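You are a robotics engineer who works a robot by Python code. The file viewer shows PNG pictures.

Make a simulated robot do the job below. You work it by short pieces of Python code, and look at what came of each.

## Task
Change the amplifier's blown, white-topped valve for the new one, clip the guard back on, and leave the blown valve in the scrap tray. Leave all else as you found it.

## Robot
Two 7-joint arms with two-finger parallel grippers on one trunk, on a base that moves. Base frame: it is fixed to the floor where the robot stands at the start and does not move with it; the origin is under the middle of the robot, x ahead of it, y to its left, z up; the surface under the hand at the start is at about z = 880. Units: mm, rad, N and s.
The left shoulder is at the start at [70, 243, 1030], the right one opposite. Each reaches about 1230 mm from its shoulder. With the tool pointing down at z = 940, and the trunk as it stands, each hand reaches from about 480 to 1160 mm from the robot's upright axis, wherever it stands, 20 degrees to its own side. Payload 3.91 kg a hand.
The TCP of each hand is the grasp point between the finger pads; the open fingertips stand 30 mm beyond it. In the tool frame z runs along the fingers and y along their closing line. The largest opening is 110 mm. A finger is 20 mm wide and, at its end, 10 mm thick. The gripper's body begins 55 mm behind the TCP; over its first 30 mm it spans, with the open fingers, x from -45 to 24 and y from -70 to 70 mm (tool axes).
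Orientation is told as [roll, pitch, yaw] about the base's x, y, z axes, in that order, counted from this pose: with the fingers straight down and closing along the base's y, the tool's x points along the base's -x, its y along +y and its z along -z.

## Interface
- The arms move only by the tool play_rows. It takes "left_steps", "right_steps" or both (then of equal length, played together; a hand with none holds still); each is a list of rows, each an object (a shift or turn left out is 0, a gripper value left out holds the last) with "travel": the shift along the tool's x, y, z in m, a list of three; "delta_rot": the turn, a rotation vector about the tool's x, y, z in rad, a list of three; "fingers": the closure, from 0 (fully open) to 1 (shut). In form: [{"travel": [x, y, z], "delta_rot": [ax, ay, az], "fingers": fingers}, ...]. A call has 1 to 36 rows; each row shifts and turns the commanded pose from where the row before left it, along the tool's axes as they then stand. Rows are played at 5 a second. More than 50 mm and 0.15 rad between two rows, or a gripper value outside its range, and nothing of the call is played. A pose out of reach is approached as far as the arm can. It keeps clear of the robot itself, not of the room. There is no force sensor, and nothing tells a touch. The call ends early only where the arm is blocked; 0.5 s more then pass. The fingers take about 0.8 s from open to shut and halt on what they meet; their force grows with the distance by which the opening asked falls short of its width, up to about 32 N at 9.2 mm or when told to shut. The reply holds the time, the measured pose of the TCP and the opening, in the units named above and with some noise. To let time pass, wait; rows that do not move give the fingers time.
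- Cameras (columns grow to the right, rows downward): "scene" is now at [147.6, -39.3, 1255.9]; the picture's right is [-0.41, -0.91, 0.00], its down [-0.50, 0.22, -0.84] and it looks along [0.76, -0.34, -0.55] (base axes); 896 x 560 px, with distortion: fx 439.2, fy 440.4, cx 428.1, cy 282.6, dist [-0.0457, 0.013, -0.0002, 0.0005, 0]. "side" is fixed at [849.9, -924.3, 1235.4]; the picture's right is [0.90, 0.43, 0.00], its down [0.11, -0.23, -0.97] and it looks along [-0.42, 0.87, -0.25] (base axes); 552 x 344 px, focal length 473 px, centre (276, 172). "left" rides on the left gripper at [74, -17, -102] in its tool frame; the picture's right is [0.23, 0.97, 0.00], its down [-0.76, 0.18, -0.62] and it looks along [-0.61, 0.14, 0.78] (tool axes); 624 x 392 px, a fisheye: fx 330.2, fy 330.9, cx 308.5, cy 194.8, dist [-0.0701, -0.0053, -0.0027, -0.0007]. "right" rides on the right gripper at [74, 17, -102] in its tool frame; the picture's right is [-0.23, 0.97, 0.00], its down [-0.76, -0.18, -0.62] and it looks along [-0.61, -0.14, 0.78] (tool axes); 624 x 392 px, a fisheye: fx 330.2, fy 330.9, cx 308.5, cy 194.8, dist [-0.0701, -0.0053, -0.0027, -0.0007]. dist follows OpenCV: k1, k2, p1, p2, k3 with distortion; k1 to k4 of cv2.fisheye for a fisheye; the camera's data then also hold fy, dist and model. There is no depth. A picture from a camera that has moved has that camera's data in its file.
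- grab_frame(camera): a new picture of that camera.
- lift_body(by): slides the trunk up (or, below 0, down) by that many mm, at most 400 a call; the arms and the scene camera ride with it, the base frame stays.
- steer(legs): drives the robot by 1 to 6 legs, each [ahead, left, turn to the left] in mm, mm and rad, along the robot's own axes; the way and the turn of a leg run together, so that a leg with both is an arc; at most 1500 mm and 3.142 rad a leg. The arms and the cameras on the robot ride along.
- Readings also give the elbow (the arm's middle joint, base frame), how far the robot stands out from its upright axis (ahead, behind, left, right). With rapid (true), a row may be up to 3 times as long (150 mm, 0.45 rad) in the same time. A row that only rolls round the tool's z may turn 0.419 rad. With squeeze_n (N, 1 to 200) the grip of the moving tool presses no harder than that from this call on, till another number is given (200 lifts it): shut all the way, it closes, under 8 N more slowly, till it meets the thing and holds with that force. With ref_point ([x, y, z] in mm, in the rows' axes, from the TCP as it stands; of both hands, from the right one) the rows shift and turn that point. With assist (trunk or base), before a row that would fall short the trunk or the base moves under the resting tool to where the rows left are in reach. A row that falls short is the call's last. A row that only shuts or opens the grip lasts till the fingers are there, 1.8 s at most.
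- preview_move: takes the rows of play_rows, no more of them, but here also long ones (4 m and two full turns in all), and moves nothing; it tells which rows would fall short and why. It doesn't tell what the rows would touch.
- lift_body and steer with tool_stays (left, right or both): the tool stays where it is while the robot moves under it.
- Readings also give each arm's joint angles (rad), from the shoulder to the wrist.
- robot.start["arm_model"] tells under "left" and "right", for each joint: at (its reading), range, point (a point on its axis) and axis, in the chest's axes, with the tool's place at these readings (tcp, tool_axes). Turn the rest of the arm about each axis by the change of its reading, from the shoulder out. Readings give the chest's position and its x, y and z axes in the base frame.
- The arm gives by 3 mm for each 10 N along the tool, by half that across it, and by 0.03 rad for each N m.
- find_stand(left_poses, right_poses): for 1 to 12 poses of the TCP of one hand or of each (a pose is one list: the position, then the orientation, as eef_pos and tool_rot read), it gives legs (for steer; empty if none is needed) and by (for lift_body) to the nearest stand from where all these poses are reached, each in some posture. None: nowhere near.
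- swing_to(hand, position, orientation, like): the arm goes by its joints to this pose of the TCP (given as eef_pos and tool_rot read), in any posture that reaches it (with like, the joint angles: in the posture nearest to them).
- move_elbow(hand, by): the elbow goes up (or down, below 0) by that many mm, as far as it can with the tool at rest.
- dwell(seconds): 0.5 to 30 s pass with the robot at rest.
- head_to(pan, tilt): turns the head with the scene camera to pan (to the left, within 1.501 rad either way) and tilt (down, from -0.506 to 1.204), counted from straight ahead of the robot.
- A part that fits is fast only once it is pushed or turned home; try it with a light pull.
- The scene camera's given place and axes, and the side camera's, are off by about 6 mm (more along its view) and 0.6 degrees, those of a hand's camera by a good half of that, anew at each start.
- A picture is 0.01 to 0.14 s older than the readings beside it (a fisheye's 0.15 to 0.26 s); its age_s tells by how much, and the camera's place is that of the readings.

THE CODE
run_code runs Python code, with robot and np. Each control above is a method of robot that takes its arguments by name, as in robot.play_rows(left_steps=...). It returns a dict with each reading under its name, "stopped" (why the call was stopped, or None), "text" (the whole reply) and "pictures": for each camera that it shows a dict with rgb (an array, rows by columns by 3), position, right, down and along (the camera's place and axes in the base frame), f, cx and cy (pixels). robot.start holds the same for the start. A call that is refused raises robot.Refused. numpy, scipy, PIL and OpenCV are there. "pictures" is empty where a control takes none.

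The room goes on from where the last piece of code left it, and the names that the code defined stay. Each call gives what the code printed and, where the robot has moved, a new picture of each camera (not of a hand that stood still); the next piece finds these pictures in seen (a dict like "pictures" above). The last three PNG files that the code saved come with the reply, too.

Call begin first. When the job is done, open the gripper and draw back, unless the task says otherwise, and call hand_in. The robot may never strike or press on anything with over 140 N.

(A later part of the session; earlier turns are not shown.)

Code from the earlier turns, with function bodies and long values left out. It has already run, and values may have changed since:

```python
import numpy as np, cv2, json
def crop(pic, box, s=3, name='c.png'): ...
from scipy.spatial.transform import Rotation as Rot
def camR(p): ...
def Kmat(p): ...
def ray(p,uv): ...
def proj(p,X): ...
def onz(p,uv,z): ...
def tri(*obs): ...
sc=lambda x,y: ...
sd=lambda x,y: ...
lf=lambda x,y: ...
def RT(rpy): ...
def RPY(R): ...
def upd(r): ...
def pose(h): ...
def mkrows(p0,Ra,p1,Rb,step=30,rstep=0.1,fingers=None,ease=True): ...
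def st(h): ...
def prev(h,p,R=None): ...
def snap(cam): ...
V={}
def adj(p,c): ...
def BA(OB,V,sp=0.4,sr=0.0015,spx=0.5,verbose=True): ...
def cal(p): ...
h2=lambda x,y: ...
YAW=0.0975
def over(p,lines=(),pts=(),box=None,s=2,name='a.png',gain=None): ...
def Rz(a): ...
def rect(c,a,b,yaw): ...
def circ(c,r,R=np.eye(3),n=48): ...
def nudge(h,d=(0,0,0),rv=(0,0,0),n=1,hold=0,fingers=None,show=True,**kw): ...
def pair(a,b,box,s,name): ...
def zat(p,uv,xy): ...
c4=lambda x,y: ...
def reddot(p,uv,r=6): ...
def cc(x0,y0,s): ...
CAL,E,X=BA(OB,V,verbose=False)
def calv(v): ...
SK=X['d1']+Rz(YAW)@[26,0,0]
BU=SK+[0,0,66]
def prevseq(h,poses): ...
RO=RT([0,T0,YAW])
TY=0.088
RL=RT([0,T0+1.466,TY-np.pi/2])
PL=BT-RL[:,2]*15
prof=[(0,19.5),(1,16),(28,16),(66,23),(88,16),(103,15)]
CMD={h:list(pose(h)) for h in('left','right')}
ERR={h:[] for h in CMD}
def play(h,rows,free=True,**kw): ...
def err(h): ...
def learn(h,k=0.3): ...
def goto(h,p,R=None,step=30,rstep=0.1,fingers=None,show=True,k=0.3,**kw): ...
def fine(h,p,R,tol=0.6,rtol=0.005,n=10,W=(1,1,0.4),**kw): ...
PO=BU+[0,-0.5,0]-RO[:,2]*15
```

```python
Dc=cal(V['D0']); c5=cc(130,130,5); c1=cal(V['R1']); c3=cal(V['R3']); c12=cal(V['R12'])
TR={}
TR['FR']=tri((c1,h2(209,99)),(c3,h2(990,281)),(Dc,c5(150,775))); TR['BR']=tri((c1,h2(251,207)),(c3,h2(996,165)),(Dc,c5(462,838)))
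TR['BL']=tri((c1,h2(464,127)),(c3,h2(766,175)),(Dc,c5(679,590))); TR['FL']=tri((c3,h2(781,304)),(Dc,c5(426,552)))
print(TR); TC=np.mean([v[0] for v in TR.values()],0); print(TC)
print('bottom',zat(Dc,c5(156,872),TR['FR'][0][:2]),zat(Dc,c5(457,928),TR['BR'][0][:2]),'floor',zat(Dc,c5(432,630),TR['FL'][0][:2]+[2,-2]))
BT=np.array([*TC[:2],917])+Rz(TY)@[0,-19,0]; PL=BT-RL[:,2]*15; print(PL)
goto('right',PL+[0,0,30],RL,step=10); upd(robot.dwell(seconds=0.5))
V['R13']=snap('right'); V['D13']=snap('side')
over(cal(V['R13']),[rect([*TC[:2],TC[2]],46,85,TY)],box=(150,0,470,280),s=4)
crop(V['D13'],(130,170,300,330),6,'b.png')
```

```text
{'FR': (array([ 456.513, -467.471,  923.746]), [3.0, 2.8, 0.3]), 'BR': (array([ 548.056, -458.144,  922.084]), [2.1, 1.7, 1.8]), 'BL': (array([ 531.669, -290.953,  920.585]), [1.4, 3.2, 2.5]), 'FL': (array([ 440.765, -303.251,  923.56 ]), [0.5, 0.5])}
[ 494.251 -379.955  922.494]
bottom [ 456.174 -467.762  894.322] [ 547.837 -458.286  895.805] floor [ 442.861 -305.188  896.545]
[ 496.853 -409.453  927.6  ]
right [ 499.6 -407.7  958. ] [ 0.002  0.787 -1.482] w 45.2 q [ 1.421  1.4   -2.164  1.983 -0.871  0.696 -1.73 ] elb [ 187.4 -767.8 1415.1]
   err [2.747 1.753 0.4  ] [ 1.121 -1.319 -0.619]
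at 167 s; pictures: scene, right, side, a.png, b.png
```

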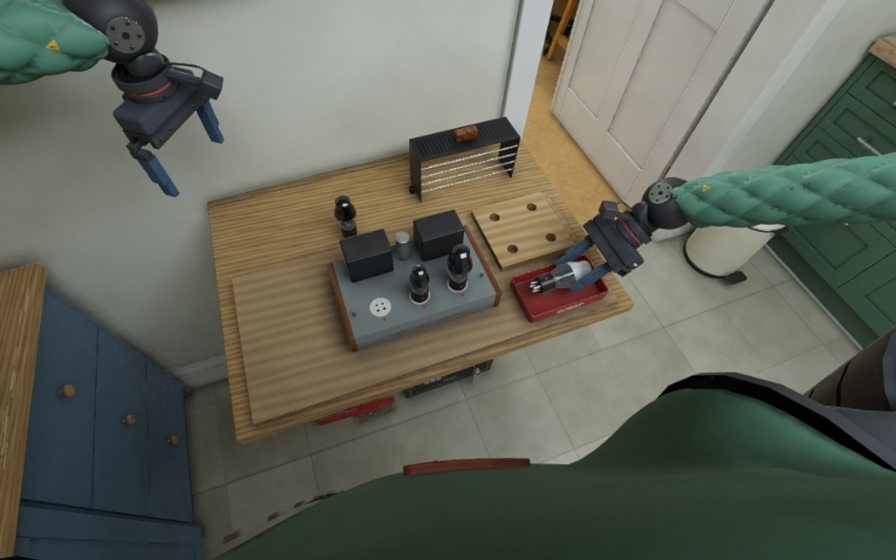

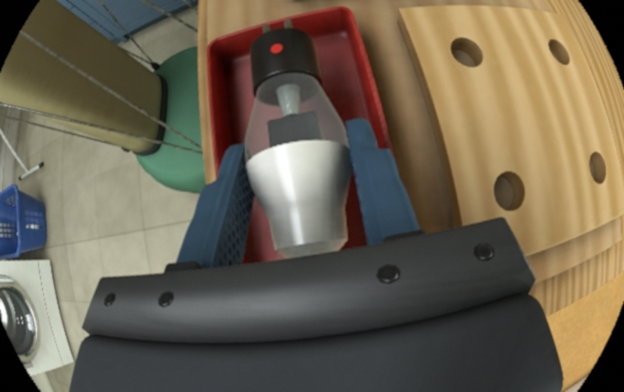

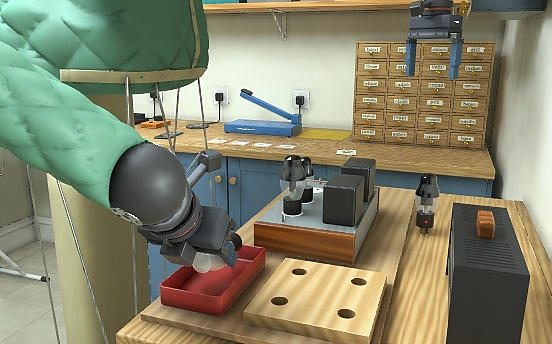

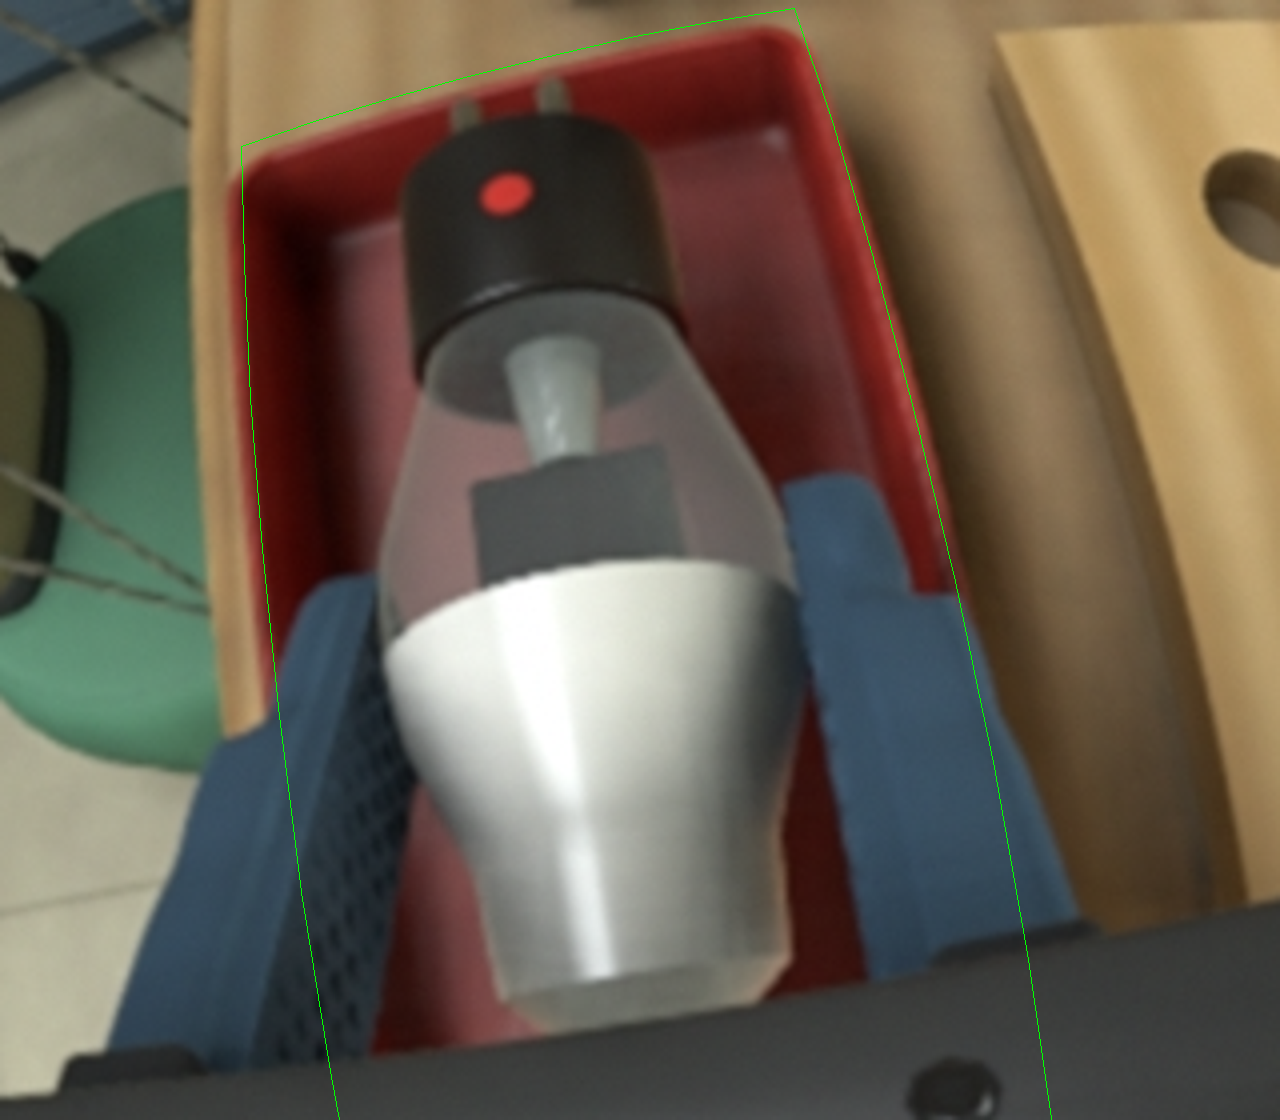

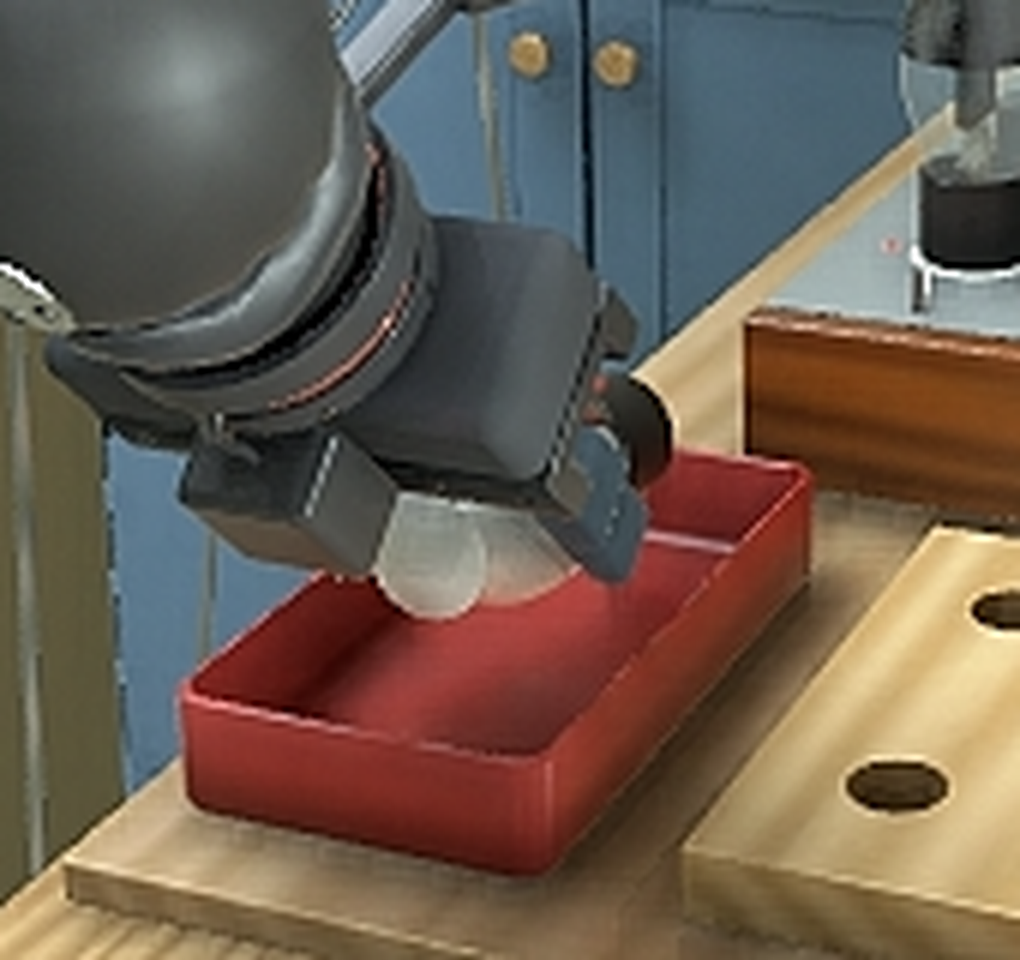

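```python
PL2=PL+[-1.5,-1,0]
goto('right',PL2+[0,0,20],RL,step=6,k=0.6); goto('right',PL2+[0,0,9],RL,step=5,k=0.5)
for i in range(5):
    nudge('right',(0,0,-1.7),hold=2); print('    err',err('right')[:3])
V['R14']=snap('right'); V['D14']=snap('side')
pair(V['R13'],V['R14'],(180,0,420,280),3,'a.png');crop(V['D14'],(130,170,300,330),6,'b.png')
```

```text
right [ 496.1 -409.5  947.7] [ 0.002  0.787 -1.484] w 45.2 q [ 1.4    1.396 -2.164  1.972 -0.862  0.686 -1.752] elb [ 190.  -770.5 1411.6]
   err [0.747 0.953 0.1  ] [ 1.119 -1.32  -2.619]
right [ 493.7 -410.8  935.5] [ 0.002  0.787 -1.484] w 45.2 q [ 1.377  1.382 -2.161  1.955 -0.846  0.674 -1.777] elb [ 195.6 -769.  1407.3]
   err [-1.653 -0.347 -1.1  ] [ 1.119 -1.32  -2.619]
[ 0.   0.  -1.7] -> [ 495.1 -411.6  935.4] [ 0.002  0.787 -1.484] w 45.2 t 170.9
    err [ 0.574 -0.973  1.05 ]
[ 0.   0.  -1.7] -> [ 495.1 -412.7  933.9] [ 0.002  0.787 -1.484] w 45.2 t 171.6
    err [ 0.575 -2.072  1.25 ]
[ 0.   0.  -1.7] -> [ 494.3 -412.6  932.1] [ 0.001  0.789 -1.482] w 45.2 t 172.3
    err [-0.223 -1.971  1.15 ]
[ 0.   0.  -1.7] -> [ 494.5 -412.1  931.9] [ 0.003  0.789 -1.482] w 45.2 t 173.0
    err [-0.024 -1.466  2.65 ]
[ 0.   0.  -1.7] -> [ 495.2 -412.3  932.1] [ 0.002  0.798 -1.478] w 45.2 t 173.8
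    err [ 0.678 -1.662  4.55 ]
at 174 s; pictures: scene, right, side, a.png, b.png
```

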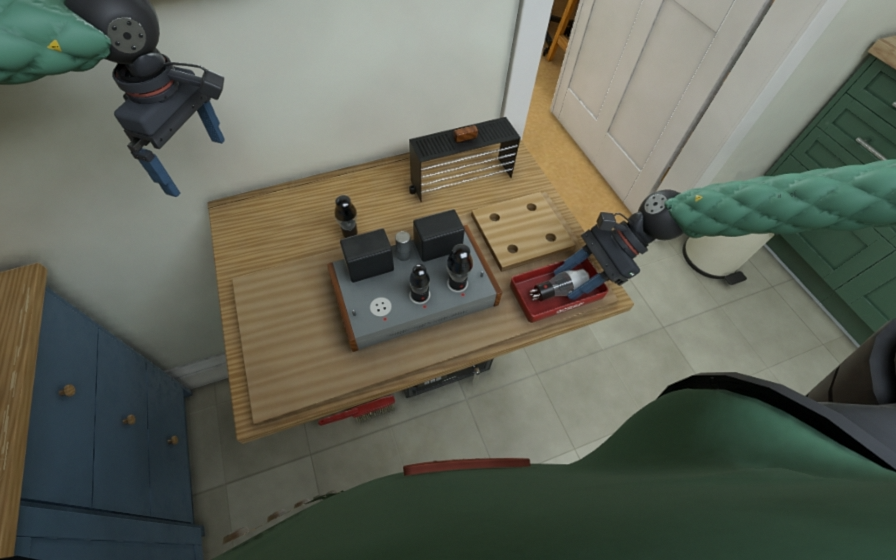

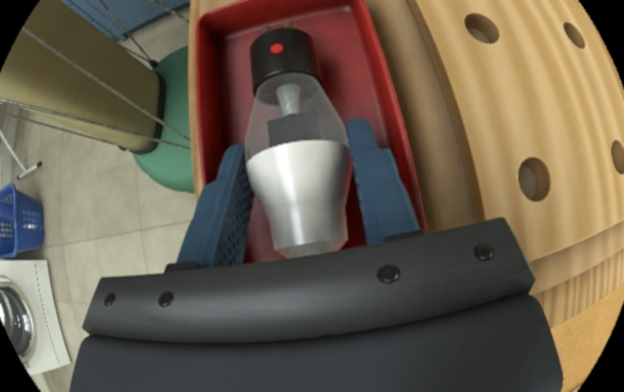

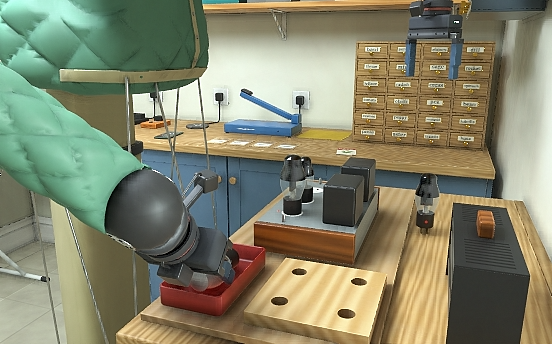

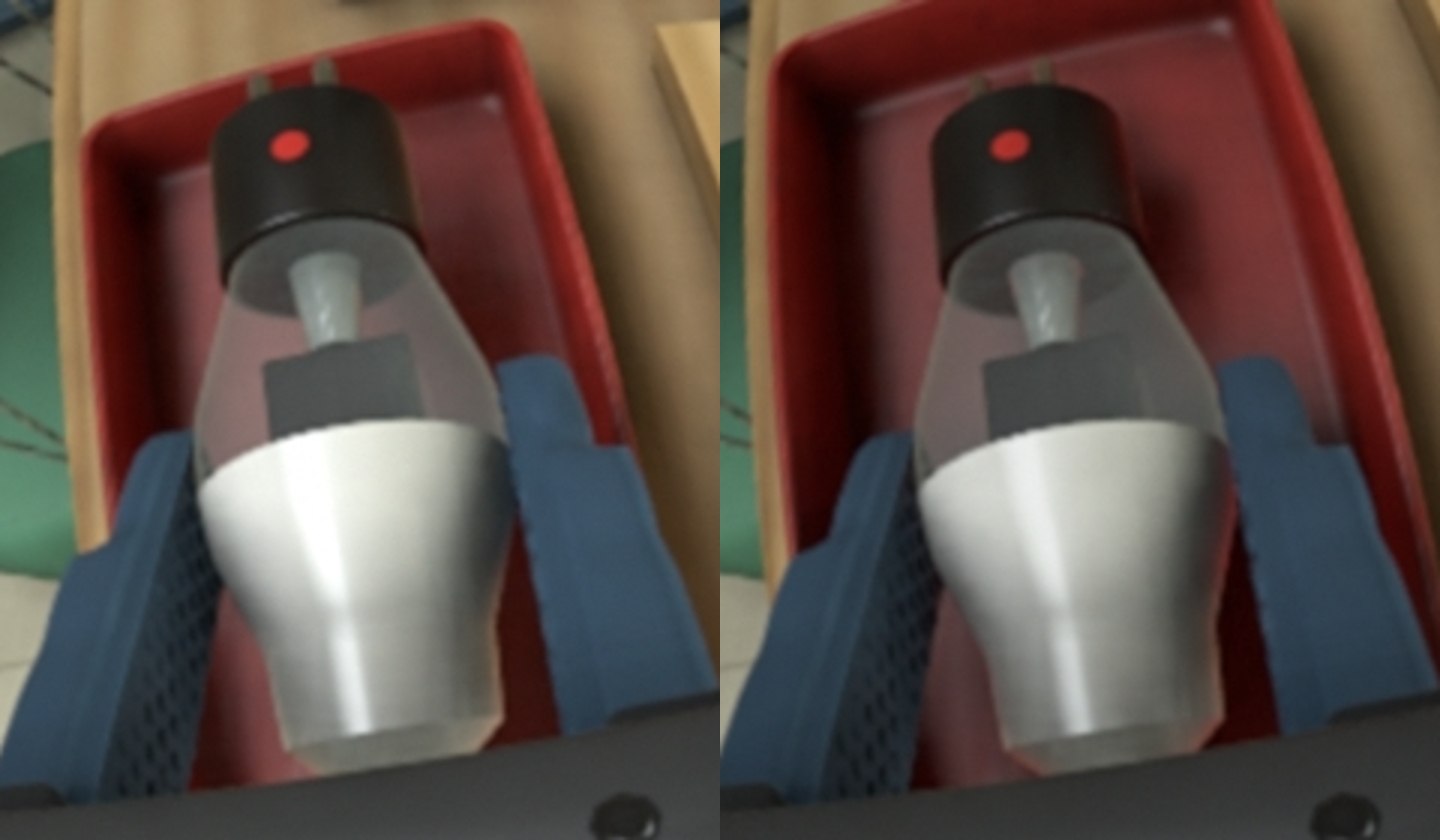

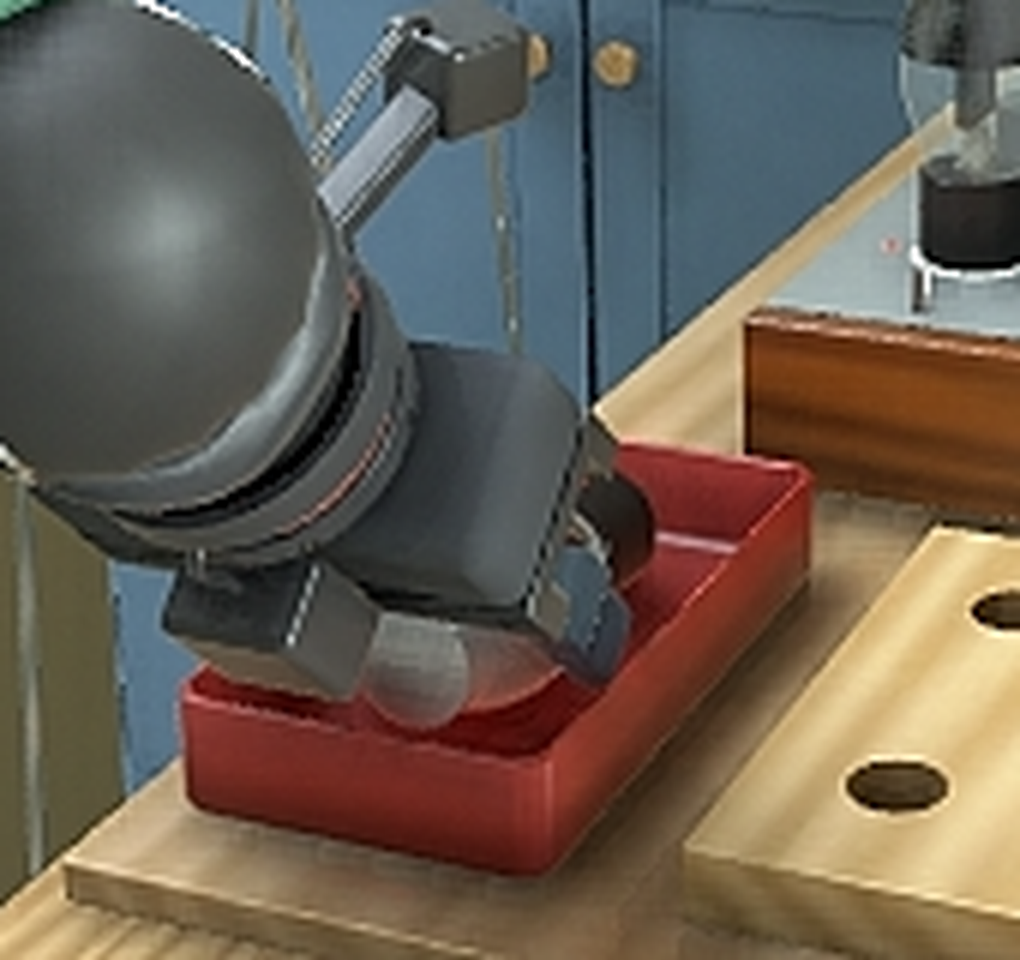

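```python
nudge('right',(0,0,3.2),hold=2)
play('right',[{'fingers':0.53},{},{},{}]); st('right')
upd(robot.dwell(seconds=1.0))
nudge('right',(0,-5,45),n=9,hold=1)
nudge('right',(0,0,60),n=4,hold=1)
upd(robot.dwell(seconds=1.5)); V['R15']=snap('right'); crop(V['R15'],(150,0,470,280),3,'a.png')
```

```text
[0.  0.  3.2] -> [ 494.9 -412.1  932.6] [-0.004  0.788 -1.484] w 45.2 t 174.5
right [ 496.  -410.7  930.3] [-0.004  0.788 -1.485] w 52.4 q [ 1.361  1.374 -2.154  1.946 -0.836  0.674 -1.789] elb [ 201.  -765.6 1401.8]
[ 0. -5. 45.] -> [ 494.1 -416.3  977. ] [-0.004  0.788 -1.484] w 52.4 t 178.8
[ 0.  0. 60.] -> [ 492.9 -415.8 1035.5] [-0.002  0.788 -1.484] w 52.4 t 180.0
at 182 s; pictures: scene, right, side, a.png
```

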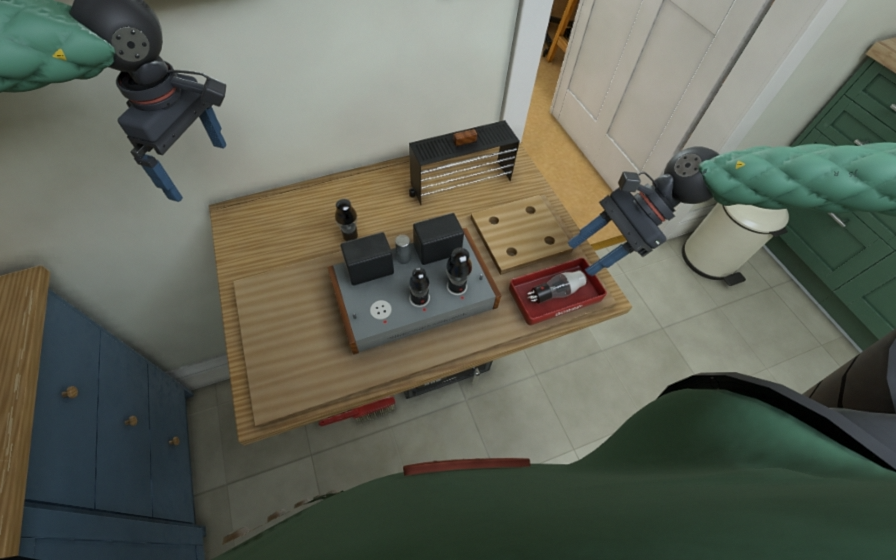

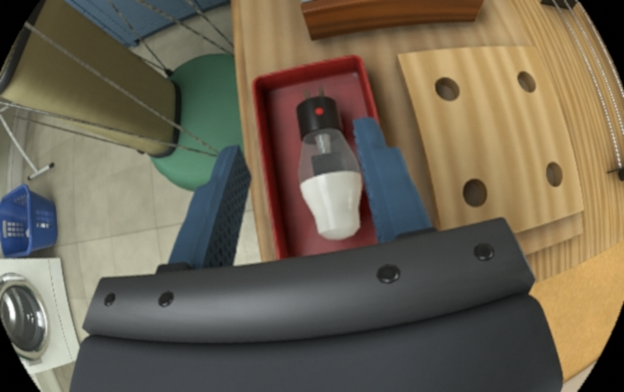

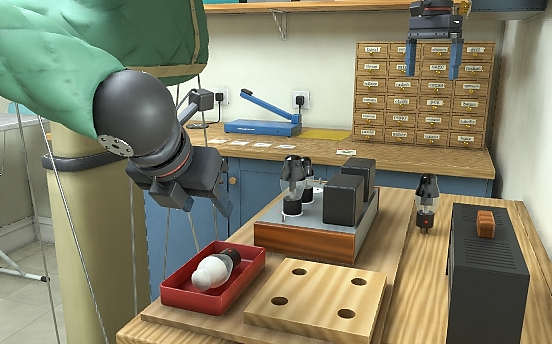

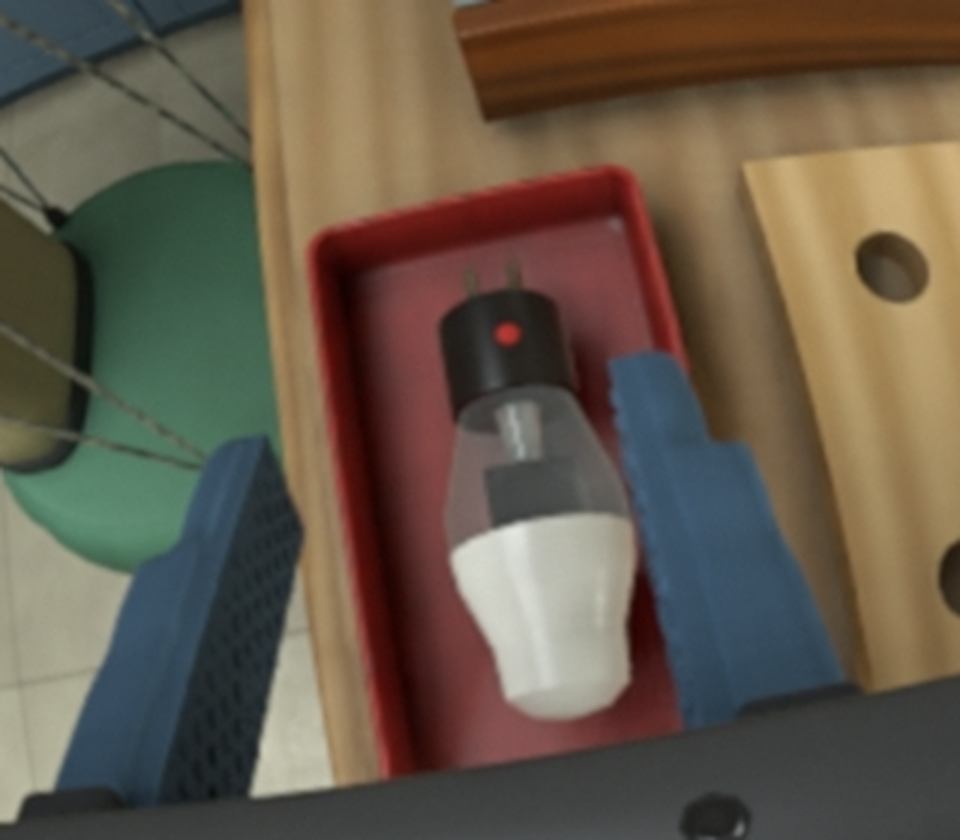

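```python
goto('right',[520,-420,1130],[0,0.4,-1.48])
r=upd(robot.lift_body(by=-150,tool_stays='both')); st('left'); st('right')
for h in CMD: CMD[h]=list(pose(h))
upd(robot.head_to(pan=-0.1,tilt=0.85))
NV=np.array([739.,-4.,879+14.])
T1=-0.6
RN=RT([0,T1,1.65]); PN=NV+[0,0,66]-RN[:,2]*15; print(PN)
RS=RT([0,T1,YAW]); PS=SK+[0,0,66]-RS[:,2]*15
prevseq('left',[([739,-50,1150],RT([0,-0.3,1.65])),(PN+[0,-40,100],RN),(PN,RN),(PN+[0,0,200],RN),(PS+[0,0,140],RS),(PS,RS)])
goto('left',[739,-50,1170],[0,-0.3,1.65],fingers=0.35,k=0.5)
goto('left',PN+[3,-45,95],RN,step=15); upd(robot.dwell(seconds=0.5))
V['L11']=snap('left'); 
prof=[(0,16),(28,16),(65,23),(88,16),(103,15)]
over(cal(V['L11']),[circ(NV+[0,0,z],r) for z,r in prof],box=(200,0,440,240),s=5)
```

```text
right [ 521.  -420.8 1132. ] [-0.004  0.402 -1.48 ] w 52.4 q [ 1.583  1.52  -1.915  2.211 -1.41   1.087 -1.08 ] elb [ 134.2 -779.9 1449.6]
   err [ 1.  -0.8  2. ] [1.658 3.849 1.561]
left [ 700.2  202.3 1201.5] [-0.001 -0.006  1.005] w 109.8 q [ 1.838  0.874 -1.728  1.998 -1.407  1.541 -1.03 ] elb [ 435.3  634.7 1404.5]
right [ 521.6 -421.2 1132. ] [-0.004  0.402 -1.482] w 52.4 q [ 1.77   1.564 -1.766  2.257 -1.232  1.347 -1.007] elb [ 108.8 -783.5 1307.9]
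[739.67  -12.443 971.38 ]
3 4 6 8 12 14 every row is in reach
left [ 738.5  -48.1 1171.2] [ 0.001 -0.3    1.651] w 72.0 q [ 1.847  0.305 -1.815  1.691 -1.379  1.677 -0.159] elb [ 580.4  369.8 1441.7]
   err [-0.5  1.9  1.2] [-0.076  0.952  1.296]
left [ 741.6  -57.5 1065.7] [-0.005 -0.596  1.648] w 72.0 q [ 1.794  0.143 -2.004  1.585 -1.433  1.761 -0.138] elb [ 597.9  286.1 1412.2]
   err [-1.07  -0.057 -0.68 ] [-3.665 -4.432 -4.815]
at 194 s; pictures: scene, right, left, side, a.png
```

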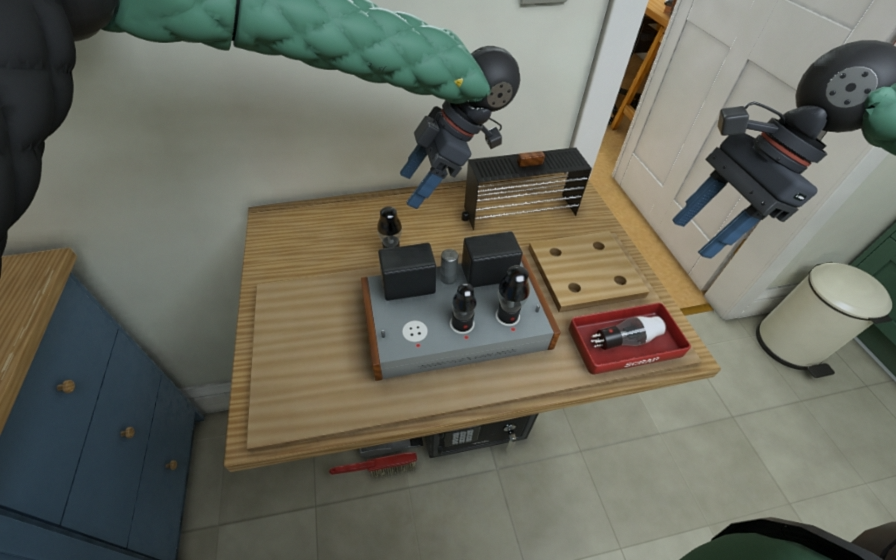

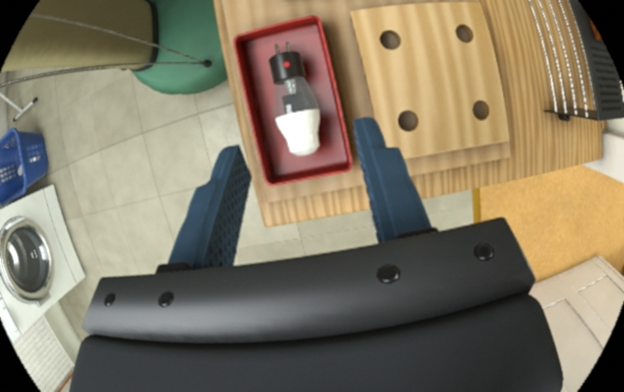

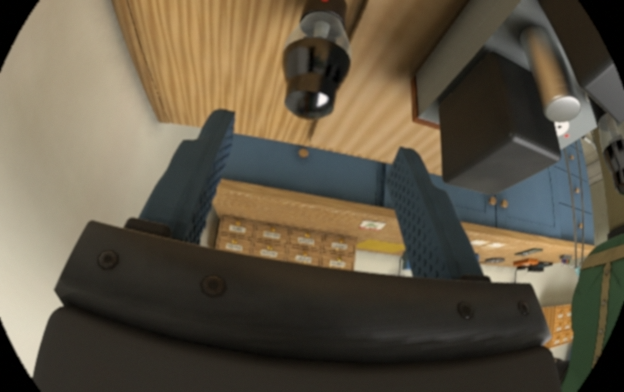

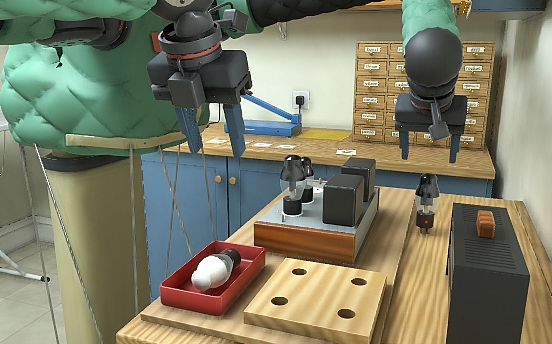

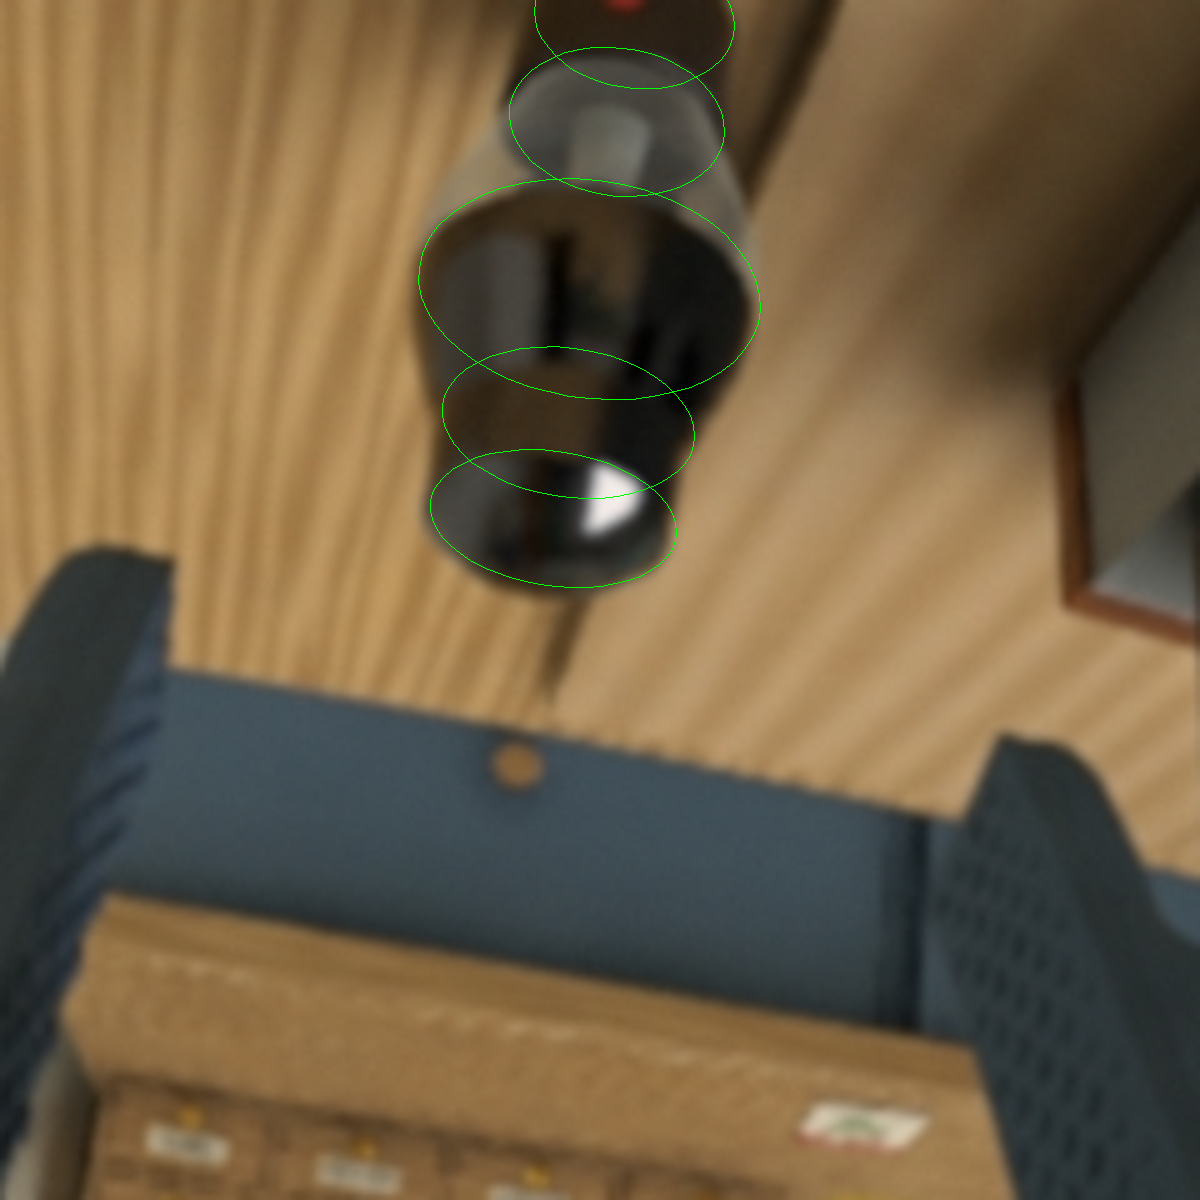

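```python
goto('left',PN+[3,-40,40],RN,step=10); upd(robot.dwell(seconds=0.5))
V['L12']=snap('left'); V['D12']=snap('side')
NV=np.array([739.5,-4.,894.])
q=cal(V['L12']); guess=proj(q,NV+[3,-16,14]); dd=reddot(V['L12'],guess,9); print(guess,dd)
print(tri((q,dd),(calv('L7'),reddot(V['L7'],h2(585,175),4)),(Dc,reddot(V['D0'],sd(888,365),3))))
over(q,[circ(NV+[0,0,z],r) for z,r in prof],box=(220,0,420,220),s=5)
```

```text
left [ 744.4  -52.2 1012.3] [-0.003 -0.601  1.652] w 72.0 q [ 1.742  0.131 -2.047  1.562 -1.47   1.716 -0.129] elb [ 604.1  279.5 1380.2]
   err [1.73  0.243 0.92 ] [ 1.195 -2.387  0.305]
[323.118  39.967] (np.float64(320.6029498308077), np.float64(41.92301750772399))
(array([743.634, -19.044, 908.864]), [0.4, 0.2, 0.2])
at 197 s; pictures: scene, left, side, a.png
```

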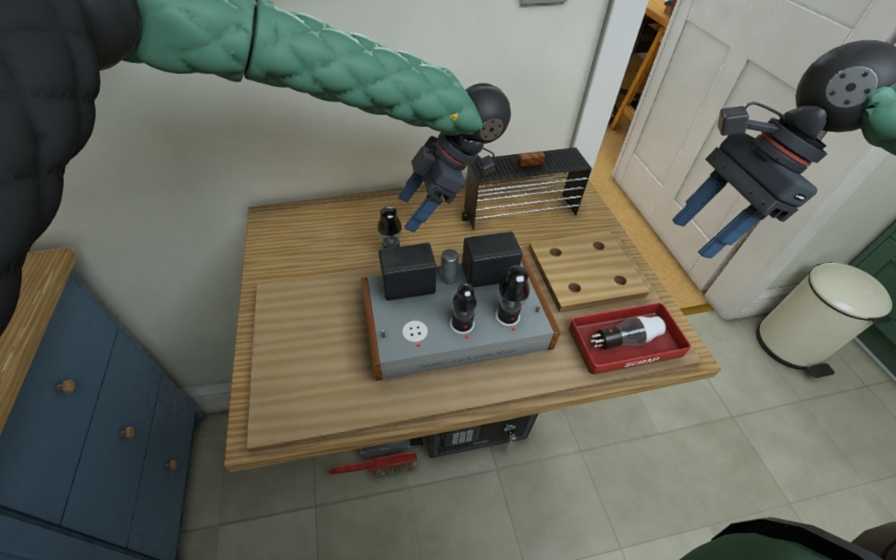

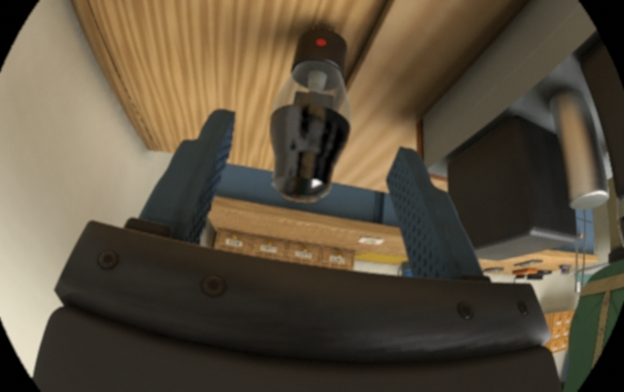

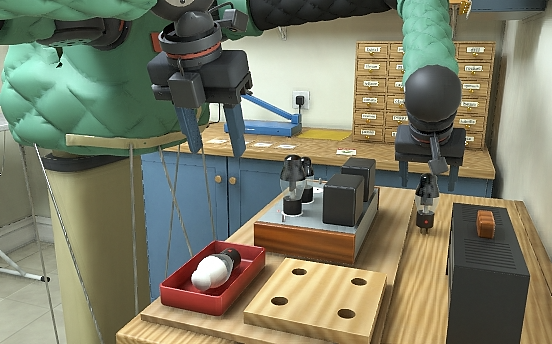

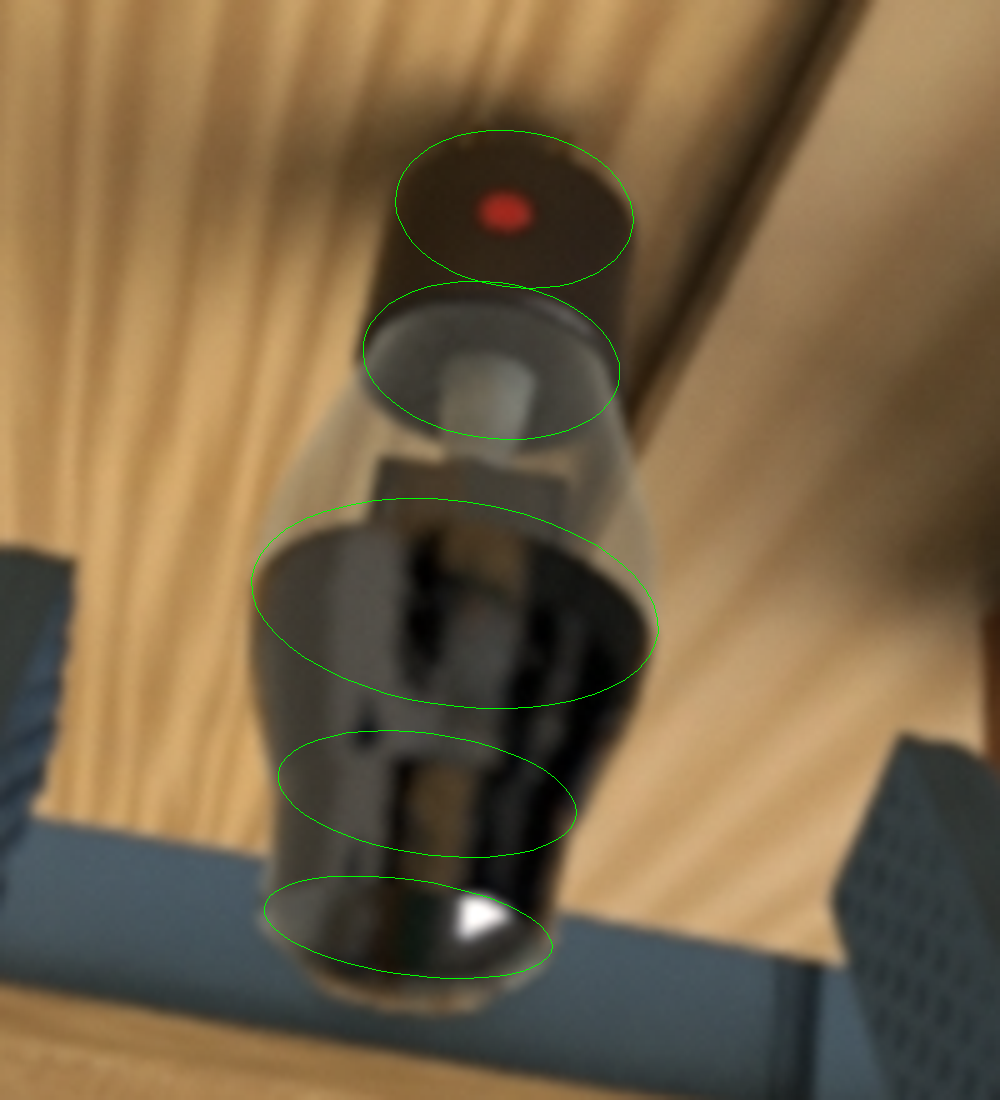

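```python
NV=np.array([739.8,-3.3,894.7]); NY=np.pi/2+0.237
RN=RT([0,T1,NY]); PN=NV+[0,0,66]-RN[:,2]*12; print(PN)
goto('left',PN-RN[:,2]*55,RN,step=8,rstep=0.04)
goto('left',PN-RN[:,2]*25,RN,step=8)
goto('left',PN,RN,step=6); fine('left',PN,RN,tol=0.7,rtol=0.007)
upd(robot.dwell(seconds=0.5)); V['L13']=snap('left')
prof=[(1,16),(29.5,16),(66,23),(89,16),(103.5,15)]
over(cal(V['L13']),[circ(NV+[0,0,z],r) for z,r in prof],pts=[[743.634,-19.044,908.864]],box=(200,20,440,280),s=5)
```

```text
[741.391  -9.886 970.604]
left [ 749.6  -40.4 1014.7] [ 0.003 -0.606  1.807] w 72.0 q [ 1.731  0.15  -2.035  1.524 -1.401  1.744 -0.035] elb [ 605.2  290.1 1380.8]
   err [ 0.918 -0.326 -1.297] [5.254 3.808 0.905]
left [746.4 -23.1 991.6] [-0.004 -0.598  1.809] w 72.0 q [ 1.71   0.175 -2.053  1.548 -1.433  1.712 -0.024] elb [ 605.3  305.  1365. ]
   err [1.695 0.508 0.363] [-1.166 -3.682 -1.052]
left [740.2  -9.7 967.7] [-0.002 -0.598  1.809] w 72.0 q [ 1.691  0.192 -2.068  1.564 -1.456  1.689 -0.016] elb [ 605.3  312.  1353.1]
   err [-1.191  0.186 -2.904] [-1.555 -2.076  0.076]
1 left [740.9  -9.9 970.9] [-0.002 -0.598  1.809] w 72.0 q [ 1.693  0.192 -2.068  1.566 -1.456  1.691 -0.017] elb [ 605.1  315.  1357.2]
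at 203 s; pictures: scene, left, side, a.png
```

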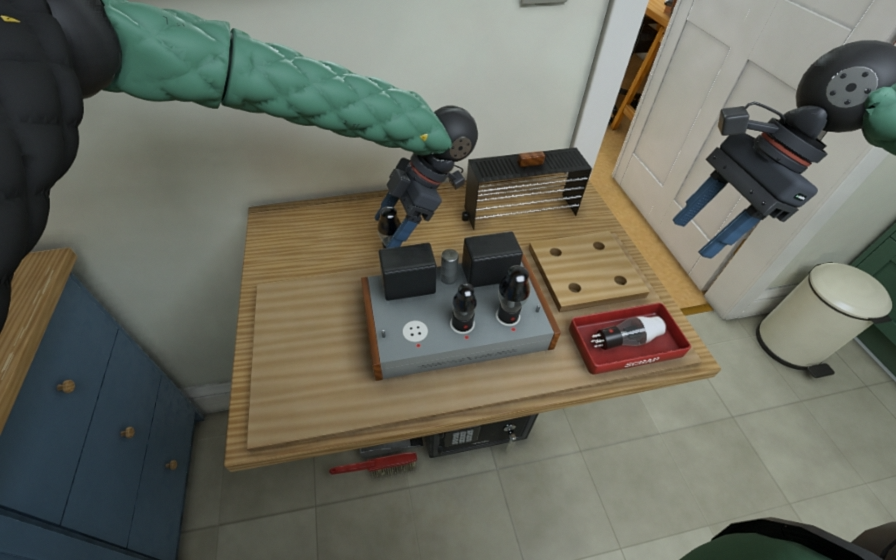

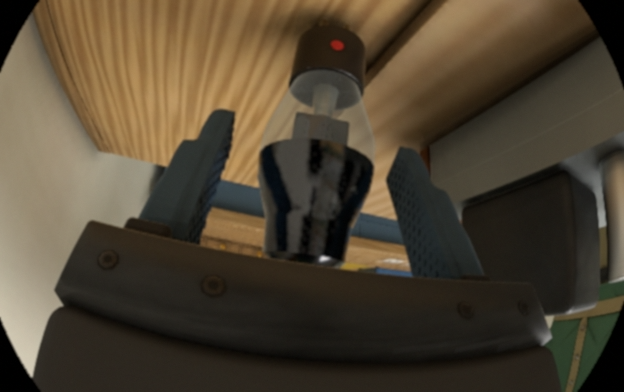

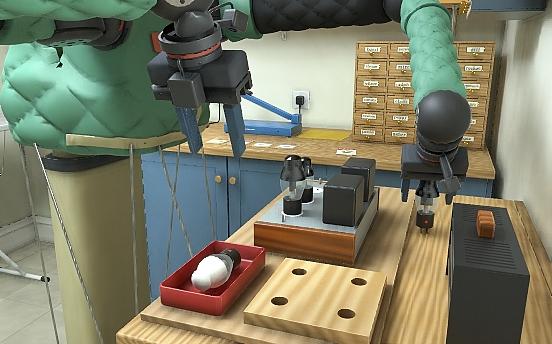

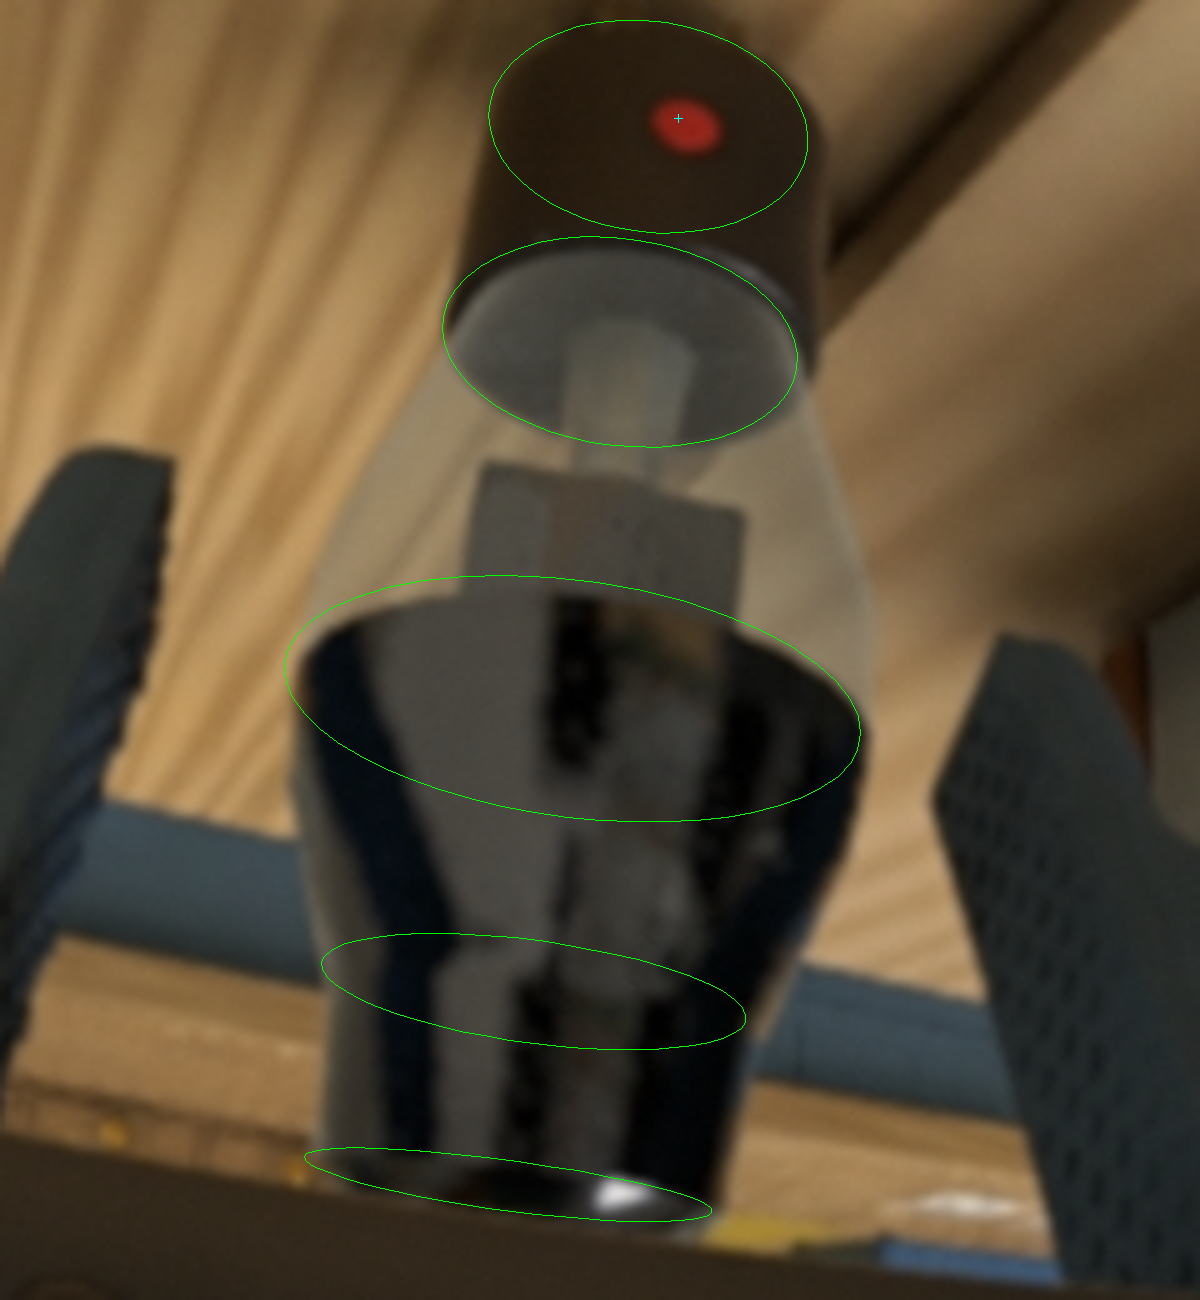

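```python
play('left',[{'fingers':0.45},{'fingers':0.52},{},{}],squeeze_n=20); st('left')
play('left',[{'fingers':0.55},{'fingers':0.58},{'fingers':0.61},{'fingers':0.64},{'fingers':0.7},{'fingers':1.0},{},{}],squeeze_n=20); st('left')
upd(robot.dwell(seconds=0.5)); V['L14']=snap('left'); NP=pose('left')
nudge('left',(0,0,12),n=4,hold=1); nudge('left',(0,0,70),n=7,hold=2)
upd(robot.dwell(seconds=0.5)); V['L15']=snap('left')
pair(V['L13'],V['L15'],(240,0,400,280),4,'a.png')
print(reddot(V['L13'],(337,45)),reddot(V['L14'],(337,45)),reddot(V['L15'],(337,45)))
```

```text
left [741.8 -11.9 969.8] [ 0.004 -0.603  1.807] w 53.1 q [ 1.691  0.188 -2.068  1.56  -1.452  1.696 -0.021] elb [ 606.6  311.9 1356.9]
left [740.2 -10.3 970.8] [-0.001 -0.603  1.808] w 45.2 q [ 1.691  0.188 -2.07   1.56  -1.452  1.696 -0.017] elb [ 606.9  311.3 1356.1]
[ 0.  0. 12.] -> [741.3  -9.6 982.4] [-0.005 -0.603  1.811] w 45.2 t 208.7
[ 0.  0. 70.] -> [ 743.8   -9.8 1053.1] [-0.003 -0.603  1.81 ] w 45.2 t 210.7
(np.float64(336.89693740118287), np.float64(44.75806965834488)) (np.float64(336.36446053199614), np.float64(44.83249759240195)) (np.float64(336.27734738488135), np.float64(44.81063446703777))
at 211 s; pictures: scene, left, side, a.png
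```

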